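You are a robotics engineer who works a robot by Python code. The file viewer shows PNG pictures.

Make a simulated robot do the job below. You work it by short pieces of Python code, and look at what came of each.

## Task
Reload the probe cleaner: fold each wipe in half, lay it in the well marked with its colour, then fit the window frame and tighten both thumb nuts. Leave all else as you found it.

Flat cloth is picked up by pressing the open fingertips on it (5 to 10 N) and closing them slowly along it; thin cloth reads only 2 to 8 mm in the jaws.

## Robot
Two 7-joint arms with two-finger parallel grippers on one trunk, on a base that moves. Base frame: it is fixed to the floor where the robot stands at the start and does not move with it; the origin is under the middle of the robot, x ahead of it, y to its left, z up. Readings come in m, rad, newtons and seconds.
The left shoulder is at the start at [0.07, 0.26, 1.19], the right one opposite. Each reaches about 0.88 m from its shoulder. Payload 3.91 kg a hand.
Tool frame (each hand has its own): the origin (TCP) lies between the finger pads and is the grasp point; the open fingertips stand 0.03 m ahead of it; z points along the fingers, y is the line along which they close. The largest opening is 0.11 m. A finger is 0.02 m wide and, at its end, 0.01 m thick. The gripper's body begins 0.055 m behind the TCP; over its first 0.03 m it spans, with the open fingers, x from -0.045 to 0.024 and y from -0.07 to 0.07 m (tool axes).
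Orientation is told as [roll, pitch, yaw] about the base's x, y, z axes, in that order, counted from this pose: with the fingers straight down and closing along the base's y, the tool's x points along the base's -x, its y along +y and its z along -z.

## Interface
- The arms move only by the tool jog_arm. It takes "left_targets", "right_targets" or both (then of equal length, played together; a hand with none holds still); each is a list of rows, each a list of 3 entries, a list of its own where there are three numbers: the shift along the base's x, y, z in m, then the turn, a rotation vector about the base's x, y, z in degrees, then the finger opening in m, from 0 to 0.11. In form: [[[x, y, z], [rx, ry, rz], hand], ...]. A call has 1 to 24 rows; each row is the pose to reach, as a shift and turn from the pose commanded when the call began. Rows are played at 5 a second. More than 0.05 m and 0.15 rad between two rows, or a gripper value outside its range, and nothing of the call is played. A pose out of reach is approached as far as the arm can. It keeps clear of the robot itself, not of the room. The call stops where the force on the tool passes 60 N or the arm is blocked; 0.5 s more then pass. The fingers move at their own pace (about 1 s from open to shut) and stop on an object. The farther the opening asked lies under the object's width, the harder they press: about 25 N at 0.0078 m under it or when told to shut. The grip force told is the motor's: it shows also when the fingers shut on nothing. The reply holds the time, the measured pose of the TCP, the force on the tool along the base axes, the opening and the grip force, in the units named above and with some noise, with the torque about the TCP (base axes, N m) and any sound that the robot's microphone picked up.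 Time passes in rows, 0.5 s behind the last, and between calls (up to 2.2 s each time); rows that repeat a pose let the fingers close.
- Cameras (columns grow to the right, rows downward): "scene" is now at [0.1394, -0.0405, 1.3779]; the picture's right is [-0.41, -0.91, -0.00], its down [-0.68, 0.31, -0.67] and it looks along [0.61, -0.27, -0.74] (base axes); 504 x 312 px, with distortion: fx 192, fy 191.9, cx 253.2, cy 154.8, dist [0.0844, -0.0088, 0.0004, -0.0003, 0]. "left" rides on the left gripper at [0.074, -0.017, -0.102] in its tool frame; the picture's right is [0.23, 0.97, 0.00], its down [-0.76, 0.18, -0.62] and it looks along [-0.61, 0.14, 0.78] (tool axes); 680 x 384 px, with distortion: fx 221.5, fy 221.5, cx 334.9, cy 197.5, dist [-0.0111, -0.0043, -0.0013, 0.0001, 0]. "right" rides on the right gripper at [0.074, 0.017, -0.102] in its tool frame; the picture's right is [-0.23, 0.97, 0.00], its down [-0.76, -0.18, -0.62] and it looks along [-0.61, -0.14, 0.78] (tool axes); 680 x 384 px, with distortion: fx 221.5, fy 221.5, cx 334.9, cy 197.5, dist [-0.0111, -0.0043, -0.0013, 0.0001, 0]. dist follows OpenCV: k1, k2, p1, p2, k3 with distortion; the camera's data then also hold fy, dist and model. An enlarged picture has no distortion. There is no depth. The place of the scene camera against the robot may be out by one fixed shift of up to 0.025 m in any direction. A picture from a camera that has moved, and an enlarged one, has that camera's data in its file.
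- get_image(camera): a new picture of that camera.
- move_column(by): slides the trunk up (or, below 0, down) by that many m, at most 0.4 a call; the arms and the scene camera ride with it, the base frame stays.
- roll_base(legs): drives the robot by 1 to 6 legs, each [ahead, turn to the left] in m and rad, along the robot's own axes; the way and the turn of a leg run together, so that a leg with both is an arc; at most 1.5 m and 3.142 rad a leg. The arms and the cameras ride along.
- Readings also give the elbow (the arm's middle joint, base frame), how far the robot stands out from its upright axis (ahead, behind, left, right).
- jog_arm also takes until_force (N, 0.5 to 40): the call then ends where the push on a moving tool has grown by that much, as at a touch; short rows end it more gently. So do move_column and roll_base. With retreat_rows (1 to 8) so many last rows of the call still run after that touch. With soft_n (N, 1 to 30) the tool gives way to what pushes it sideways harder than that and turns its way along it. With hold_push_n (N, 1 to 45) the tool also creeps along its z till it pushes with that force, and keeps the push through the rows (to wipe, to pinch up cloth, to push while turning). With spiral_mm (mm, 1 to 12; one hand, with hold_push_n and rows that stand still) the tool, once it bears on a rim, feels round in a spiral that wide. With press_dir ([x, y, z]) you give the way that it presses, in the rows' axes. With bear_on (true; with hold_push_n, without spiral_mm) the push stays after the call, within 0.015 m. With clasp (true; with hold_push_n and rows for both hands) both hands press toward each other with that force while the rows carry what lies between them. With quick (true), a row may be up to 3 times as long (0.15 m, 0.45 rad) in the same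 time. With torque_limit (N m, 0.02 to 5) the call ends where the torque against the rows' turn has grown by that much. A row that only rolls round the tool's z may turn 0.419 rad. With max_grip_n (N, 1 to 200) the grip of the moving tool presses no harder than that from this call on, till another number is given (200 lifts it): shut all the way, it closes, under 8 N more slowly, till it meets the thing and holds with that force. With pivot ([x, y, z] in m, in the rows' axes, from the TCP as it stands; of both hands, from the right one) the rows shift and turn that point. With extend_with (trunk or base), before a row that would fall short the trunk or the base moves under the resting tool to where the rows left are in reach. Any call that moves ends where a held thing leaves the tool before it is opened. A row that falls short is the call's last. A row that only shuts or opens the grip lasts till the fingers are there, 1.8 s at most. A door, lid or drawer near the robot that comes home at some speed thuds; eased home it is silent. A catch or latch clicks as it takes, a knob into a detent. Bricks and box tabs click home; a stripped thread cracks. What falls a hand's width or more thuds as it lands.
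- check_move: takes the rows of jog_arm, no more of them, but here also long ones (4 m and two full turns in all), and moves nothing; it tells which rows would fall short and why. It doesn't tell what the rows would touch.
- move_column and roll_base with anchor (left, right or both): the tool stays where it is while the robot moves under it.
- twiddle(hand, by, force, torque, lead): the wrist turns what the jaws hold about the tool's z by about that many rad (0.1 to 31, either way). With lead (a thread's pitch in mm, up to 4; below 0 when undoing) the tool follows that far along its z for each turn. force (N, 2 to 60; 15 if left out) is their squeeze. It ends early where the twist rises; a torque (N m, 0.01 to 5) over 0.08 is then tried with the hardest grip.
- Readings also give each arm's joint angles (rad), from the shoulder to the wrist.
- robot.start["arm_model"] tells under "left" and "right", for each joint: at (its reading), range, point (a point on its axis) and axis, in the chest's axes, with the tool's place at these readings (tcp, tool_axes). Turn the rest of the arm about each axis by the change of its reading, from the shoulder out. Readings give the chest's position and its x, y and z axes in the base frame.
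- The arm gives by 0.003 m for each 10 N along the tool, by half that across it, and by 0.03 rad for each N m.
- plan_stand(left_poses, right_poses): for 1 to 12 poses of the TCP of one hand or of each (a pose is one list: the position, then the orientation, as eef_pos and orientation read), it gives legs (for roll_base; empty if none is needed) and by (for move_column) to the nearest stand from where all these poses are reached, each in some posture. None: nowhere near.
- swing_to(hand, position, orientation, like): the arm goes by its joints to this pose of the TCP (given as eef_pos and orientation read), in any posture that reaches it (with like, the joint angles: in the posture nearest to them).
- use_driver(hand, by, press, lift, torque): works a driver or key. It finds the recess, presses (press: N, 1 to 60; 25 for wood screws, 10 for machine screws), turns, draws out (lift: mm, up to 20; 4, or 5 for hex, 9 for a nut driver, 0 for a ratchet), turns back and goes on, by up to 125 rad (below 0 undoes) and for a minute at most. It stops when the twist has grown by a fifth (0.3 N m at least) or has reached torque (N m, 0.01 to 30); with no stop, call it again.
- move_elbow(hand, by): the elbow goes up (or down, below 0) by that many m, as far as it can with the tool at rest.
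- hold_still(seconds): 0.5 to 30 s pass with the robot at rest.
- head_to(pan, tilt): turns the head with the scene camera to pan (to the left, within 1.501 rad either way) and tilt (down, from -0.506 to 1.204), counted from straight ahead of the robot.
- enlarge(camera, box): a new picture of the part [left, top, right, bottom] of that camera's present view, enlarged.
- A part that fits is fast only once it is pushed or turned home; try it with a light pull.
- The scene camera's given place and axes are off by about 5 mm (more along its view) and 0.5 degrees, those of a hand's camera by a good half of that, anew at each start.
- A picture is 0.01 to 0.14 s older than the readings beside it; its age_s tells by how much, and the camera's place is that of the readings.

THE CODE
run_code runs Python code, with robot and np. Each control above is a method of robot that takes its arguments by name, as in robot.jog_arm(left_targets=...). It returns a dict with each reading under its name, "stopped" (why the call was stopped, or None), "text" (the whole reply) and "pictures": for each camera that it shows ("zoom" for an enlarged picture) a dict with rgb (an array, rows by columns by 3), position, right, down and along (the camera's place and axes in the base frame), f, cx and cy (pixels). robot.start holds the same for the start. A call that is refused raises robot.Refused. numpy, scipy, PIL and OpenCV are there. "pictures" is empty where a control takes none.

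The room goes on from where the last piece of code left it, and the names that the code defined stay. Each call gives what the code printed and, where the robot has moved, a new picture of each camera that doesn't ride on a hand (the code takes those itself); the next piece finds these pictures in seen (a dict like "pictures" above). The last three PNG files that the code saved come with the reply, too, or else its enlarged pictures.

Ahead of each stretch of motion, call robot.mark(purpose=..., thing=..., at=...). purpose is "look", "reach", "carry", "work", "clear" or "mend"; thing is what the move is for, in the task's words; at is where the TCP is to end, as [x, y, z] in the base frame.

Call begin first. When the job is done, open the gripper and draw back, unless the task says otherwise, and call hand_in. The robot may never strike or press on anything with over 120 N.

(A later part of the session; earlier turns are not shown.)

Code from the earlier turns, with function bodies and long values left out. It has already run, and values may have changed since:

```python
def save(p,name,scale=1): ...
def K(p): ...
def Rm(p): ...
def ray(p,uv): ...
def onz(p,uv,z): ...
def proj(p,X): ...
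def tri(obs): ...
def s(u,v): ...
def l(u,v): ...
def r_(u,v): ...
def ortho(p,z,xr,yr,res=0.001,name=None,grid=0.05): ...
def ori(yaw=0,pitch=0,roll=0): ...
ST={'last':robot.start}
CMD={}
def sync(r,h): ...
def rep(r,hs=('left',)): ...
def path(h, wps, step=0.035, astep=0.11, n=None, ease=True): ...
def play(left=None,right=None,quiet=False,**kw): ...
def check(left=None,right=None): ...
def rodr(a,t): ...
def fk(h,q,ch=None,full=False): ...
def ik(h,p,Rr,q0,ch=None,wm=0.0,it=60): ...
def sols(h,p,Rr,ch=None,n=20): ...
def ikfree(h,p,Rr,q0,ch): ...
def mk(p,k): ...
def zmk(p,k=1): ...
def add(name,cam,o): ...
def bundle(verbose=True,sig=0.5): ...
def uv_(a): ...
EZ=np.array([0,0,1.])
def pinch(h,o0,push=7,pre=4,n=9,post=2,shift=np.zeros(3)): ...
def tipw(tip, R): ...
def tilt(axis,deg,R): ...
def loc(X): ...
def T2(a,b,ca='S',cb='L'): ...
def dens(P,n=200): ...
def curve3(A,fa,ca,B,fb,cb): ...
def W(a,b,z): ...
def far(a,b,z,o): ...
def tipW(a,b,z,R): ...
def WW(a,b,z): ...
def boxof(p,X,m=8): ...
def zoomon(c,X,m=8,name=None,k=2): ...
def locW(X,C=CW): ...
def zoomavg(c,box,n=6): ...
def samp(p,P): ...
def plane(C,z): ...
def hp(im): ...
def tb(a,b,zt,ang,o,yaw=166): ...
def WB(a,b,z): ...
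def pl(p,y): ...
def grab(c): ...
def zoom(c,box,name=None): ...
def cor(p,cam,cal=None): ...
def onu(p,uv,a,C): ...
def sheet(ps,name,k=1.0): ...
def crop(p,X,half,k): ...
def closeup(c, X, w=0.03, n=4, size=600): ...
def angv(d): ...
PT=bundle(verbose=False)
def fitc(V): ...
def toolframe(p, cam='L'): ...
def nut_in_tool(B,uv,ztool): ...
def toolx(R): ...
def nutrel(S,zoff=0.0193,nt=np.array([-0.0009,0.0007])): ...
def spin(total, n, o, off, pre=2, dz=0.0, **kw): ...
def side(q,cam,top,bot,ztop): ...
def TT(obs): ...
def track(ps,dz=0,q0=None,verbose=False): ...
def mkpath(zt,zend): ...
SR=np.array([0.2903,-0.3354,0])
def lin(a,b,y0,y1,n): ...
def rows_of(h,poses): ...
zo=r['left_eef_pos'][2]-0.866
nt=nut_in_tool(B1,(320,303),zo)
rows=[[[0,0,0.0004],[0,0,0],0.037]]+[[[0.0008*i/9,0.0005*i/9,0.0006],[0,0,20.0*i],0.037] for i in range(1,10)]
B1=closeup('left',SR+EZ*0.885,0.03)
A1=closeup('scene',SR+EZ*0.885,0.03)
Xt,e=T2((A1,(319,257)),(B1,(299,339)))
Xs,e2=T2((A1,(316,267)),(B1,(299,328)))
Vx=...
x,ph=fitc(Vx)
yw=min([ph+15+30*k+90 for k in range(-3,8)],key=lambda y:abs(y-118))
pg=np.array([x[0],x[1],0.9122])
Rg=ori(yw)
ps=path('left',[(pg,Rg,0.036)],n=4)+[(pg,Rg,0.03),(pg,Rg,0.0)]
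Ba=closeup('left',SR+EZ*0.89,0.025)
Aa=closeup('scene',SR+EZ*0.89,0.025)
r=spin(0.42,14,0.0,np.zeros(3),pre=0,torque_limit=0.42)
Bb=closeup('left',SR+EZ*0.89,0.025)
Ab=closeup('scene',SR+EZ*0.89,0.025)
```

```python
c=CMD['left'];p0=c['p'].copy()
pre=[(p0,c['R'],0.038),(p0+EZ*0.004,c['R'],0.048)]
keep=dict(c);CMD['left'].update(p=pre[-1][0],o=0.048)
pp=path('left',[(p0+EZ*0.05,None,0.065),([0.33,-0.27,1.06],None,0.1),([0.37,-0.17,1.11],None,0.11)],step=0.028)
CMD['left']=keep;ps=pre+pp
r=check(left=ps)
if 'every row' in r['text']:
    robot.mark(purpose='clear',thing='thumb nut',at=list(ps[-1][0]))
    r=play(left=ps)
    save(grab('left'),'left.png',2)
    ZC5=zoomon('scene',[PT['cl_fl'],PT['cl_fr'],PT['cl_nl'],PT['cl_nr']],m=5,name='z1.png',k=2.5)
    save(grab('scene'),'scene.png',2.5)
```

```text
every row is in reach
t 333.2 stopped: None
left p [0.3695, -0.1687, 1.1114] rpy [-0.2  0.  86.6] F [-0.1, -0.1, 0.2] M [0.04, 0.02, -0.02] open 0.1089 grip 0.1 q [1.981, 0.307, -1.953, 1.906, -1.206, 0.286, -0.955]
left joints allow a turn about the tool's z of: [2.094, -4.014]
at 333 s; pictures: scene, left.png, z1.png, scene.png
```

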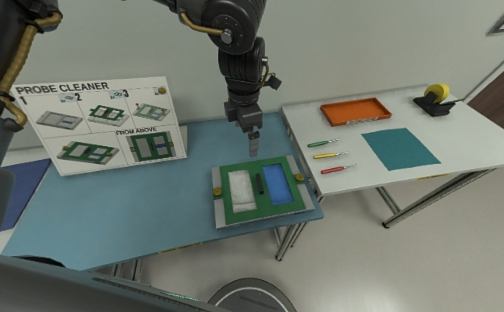

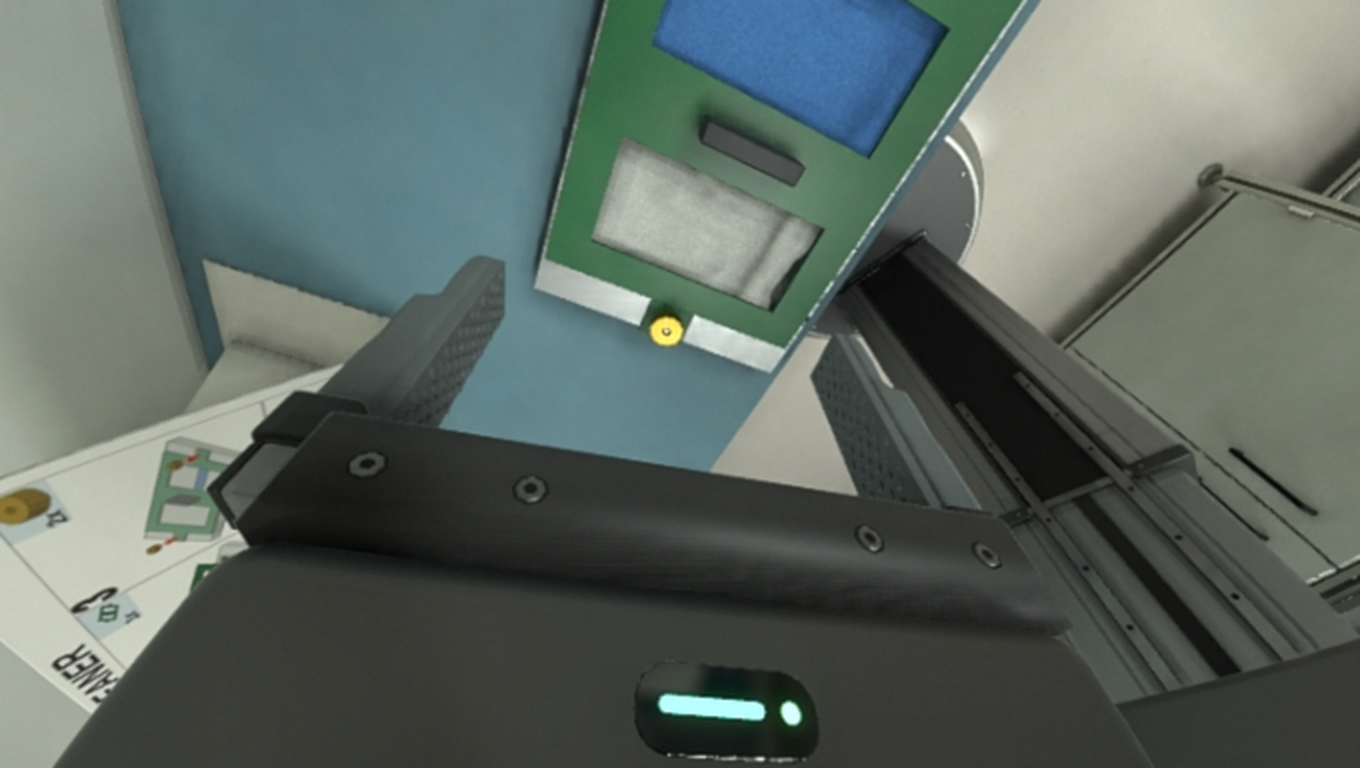

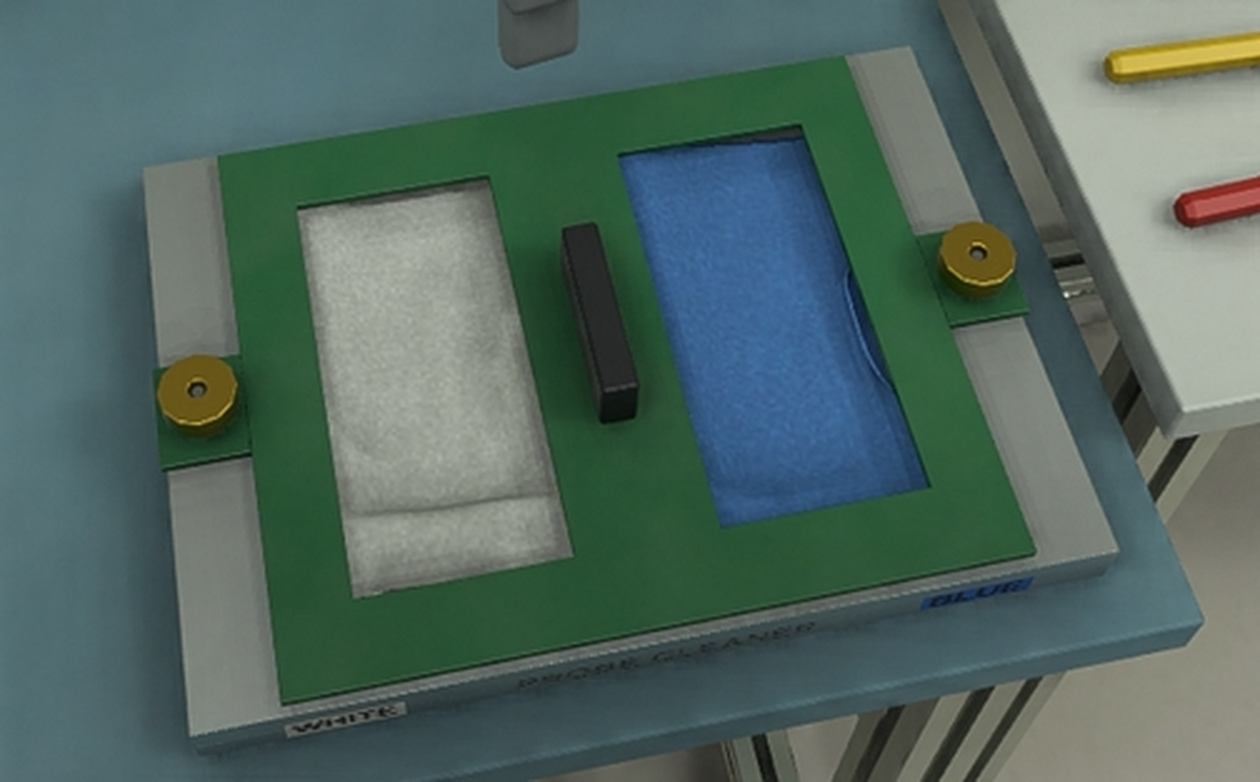

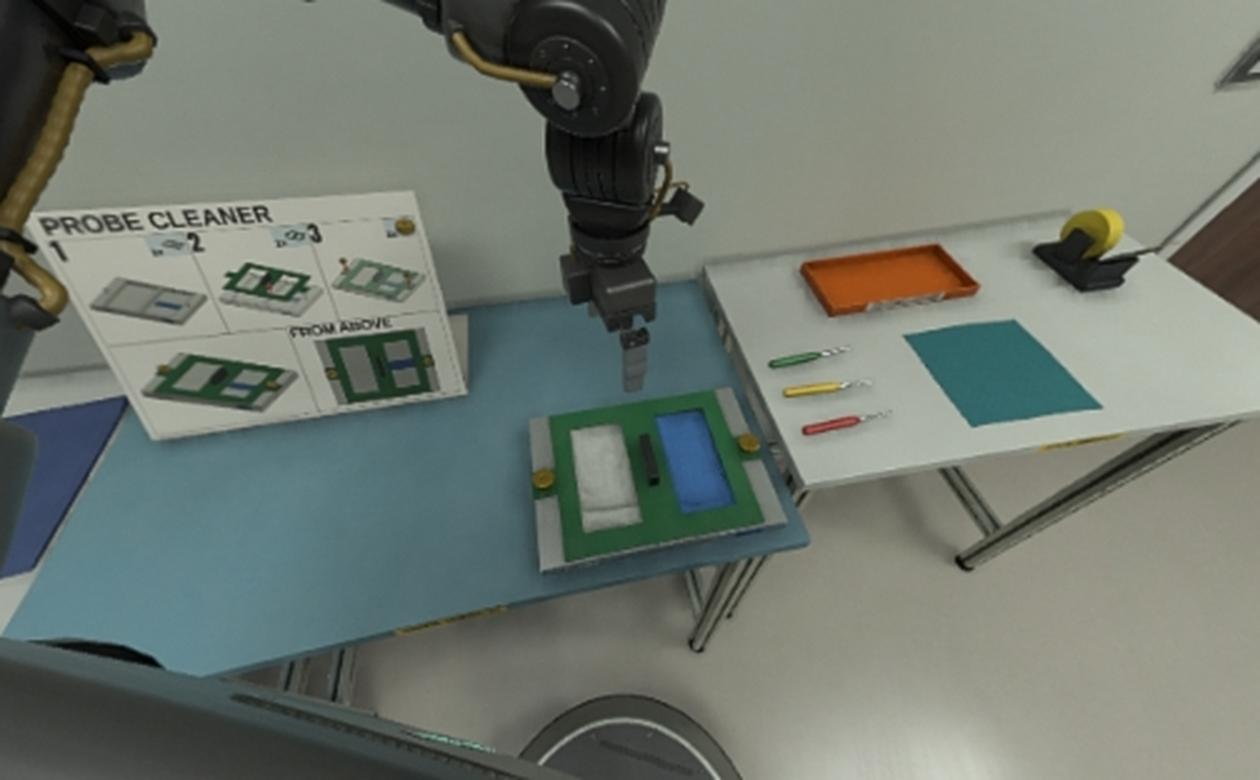

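Request:
hand_in()

```text
Handed in.
```

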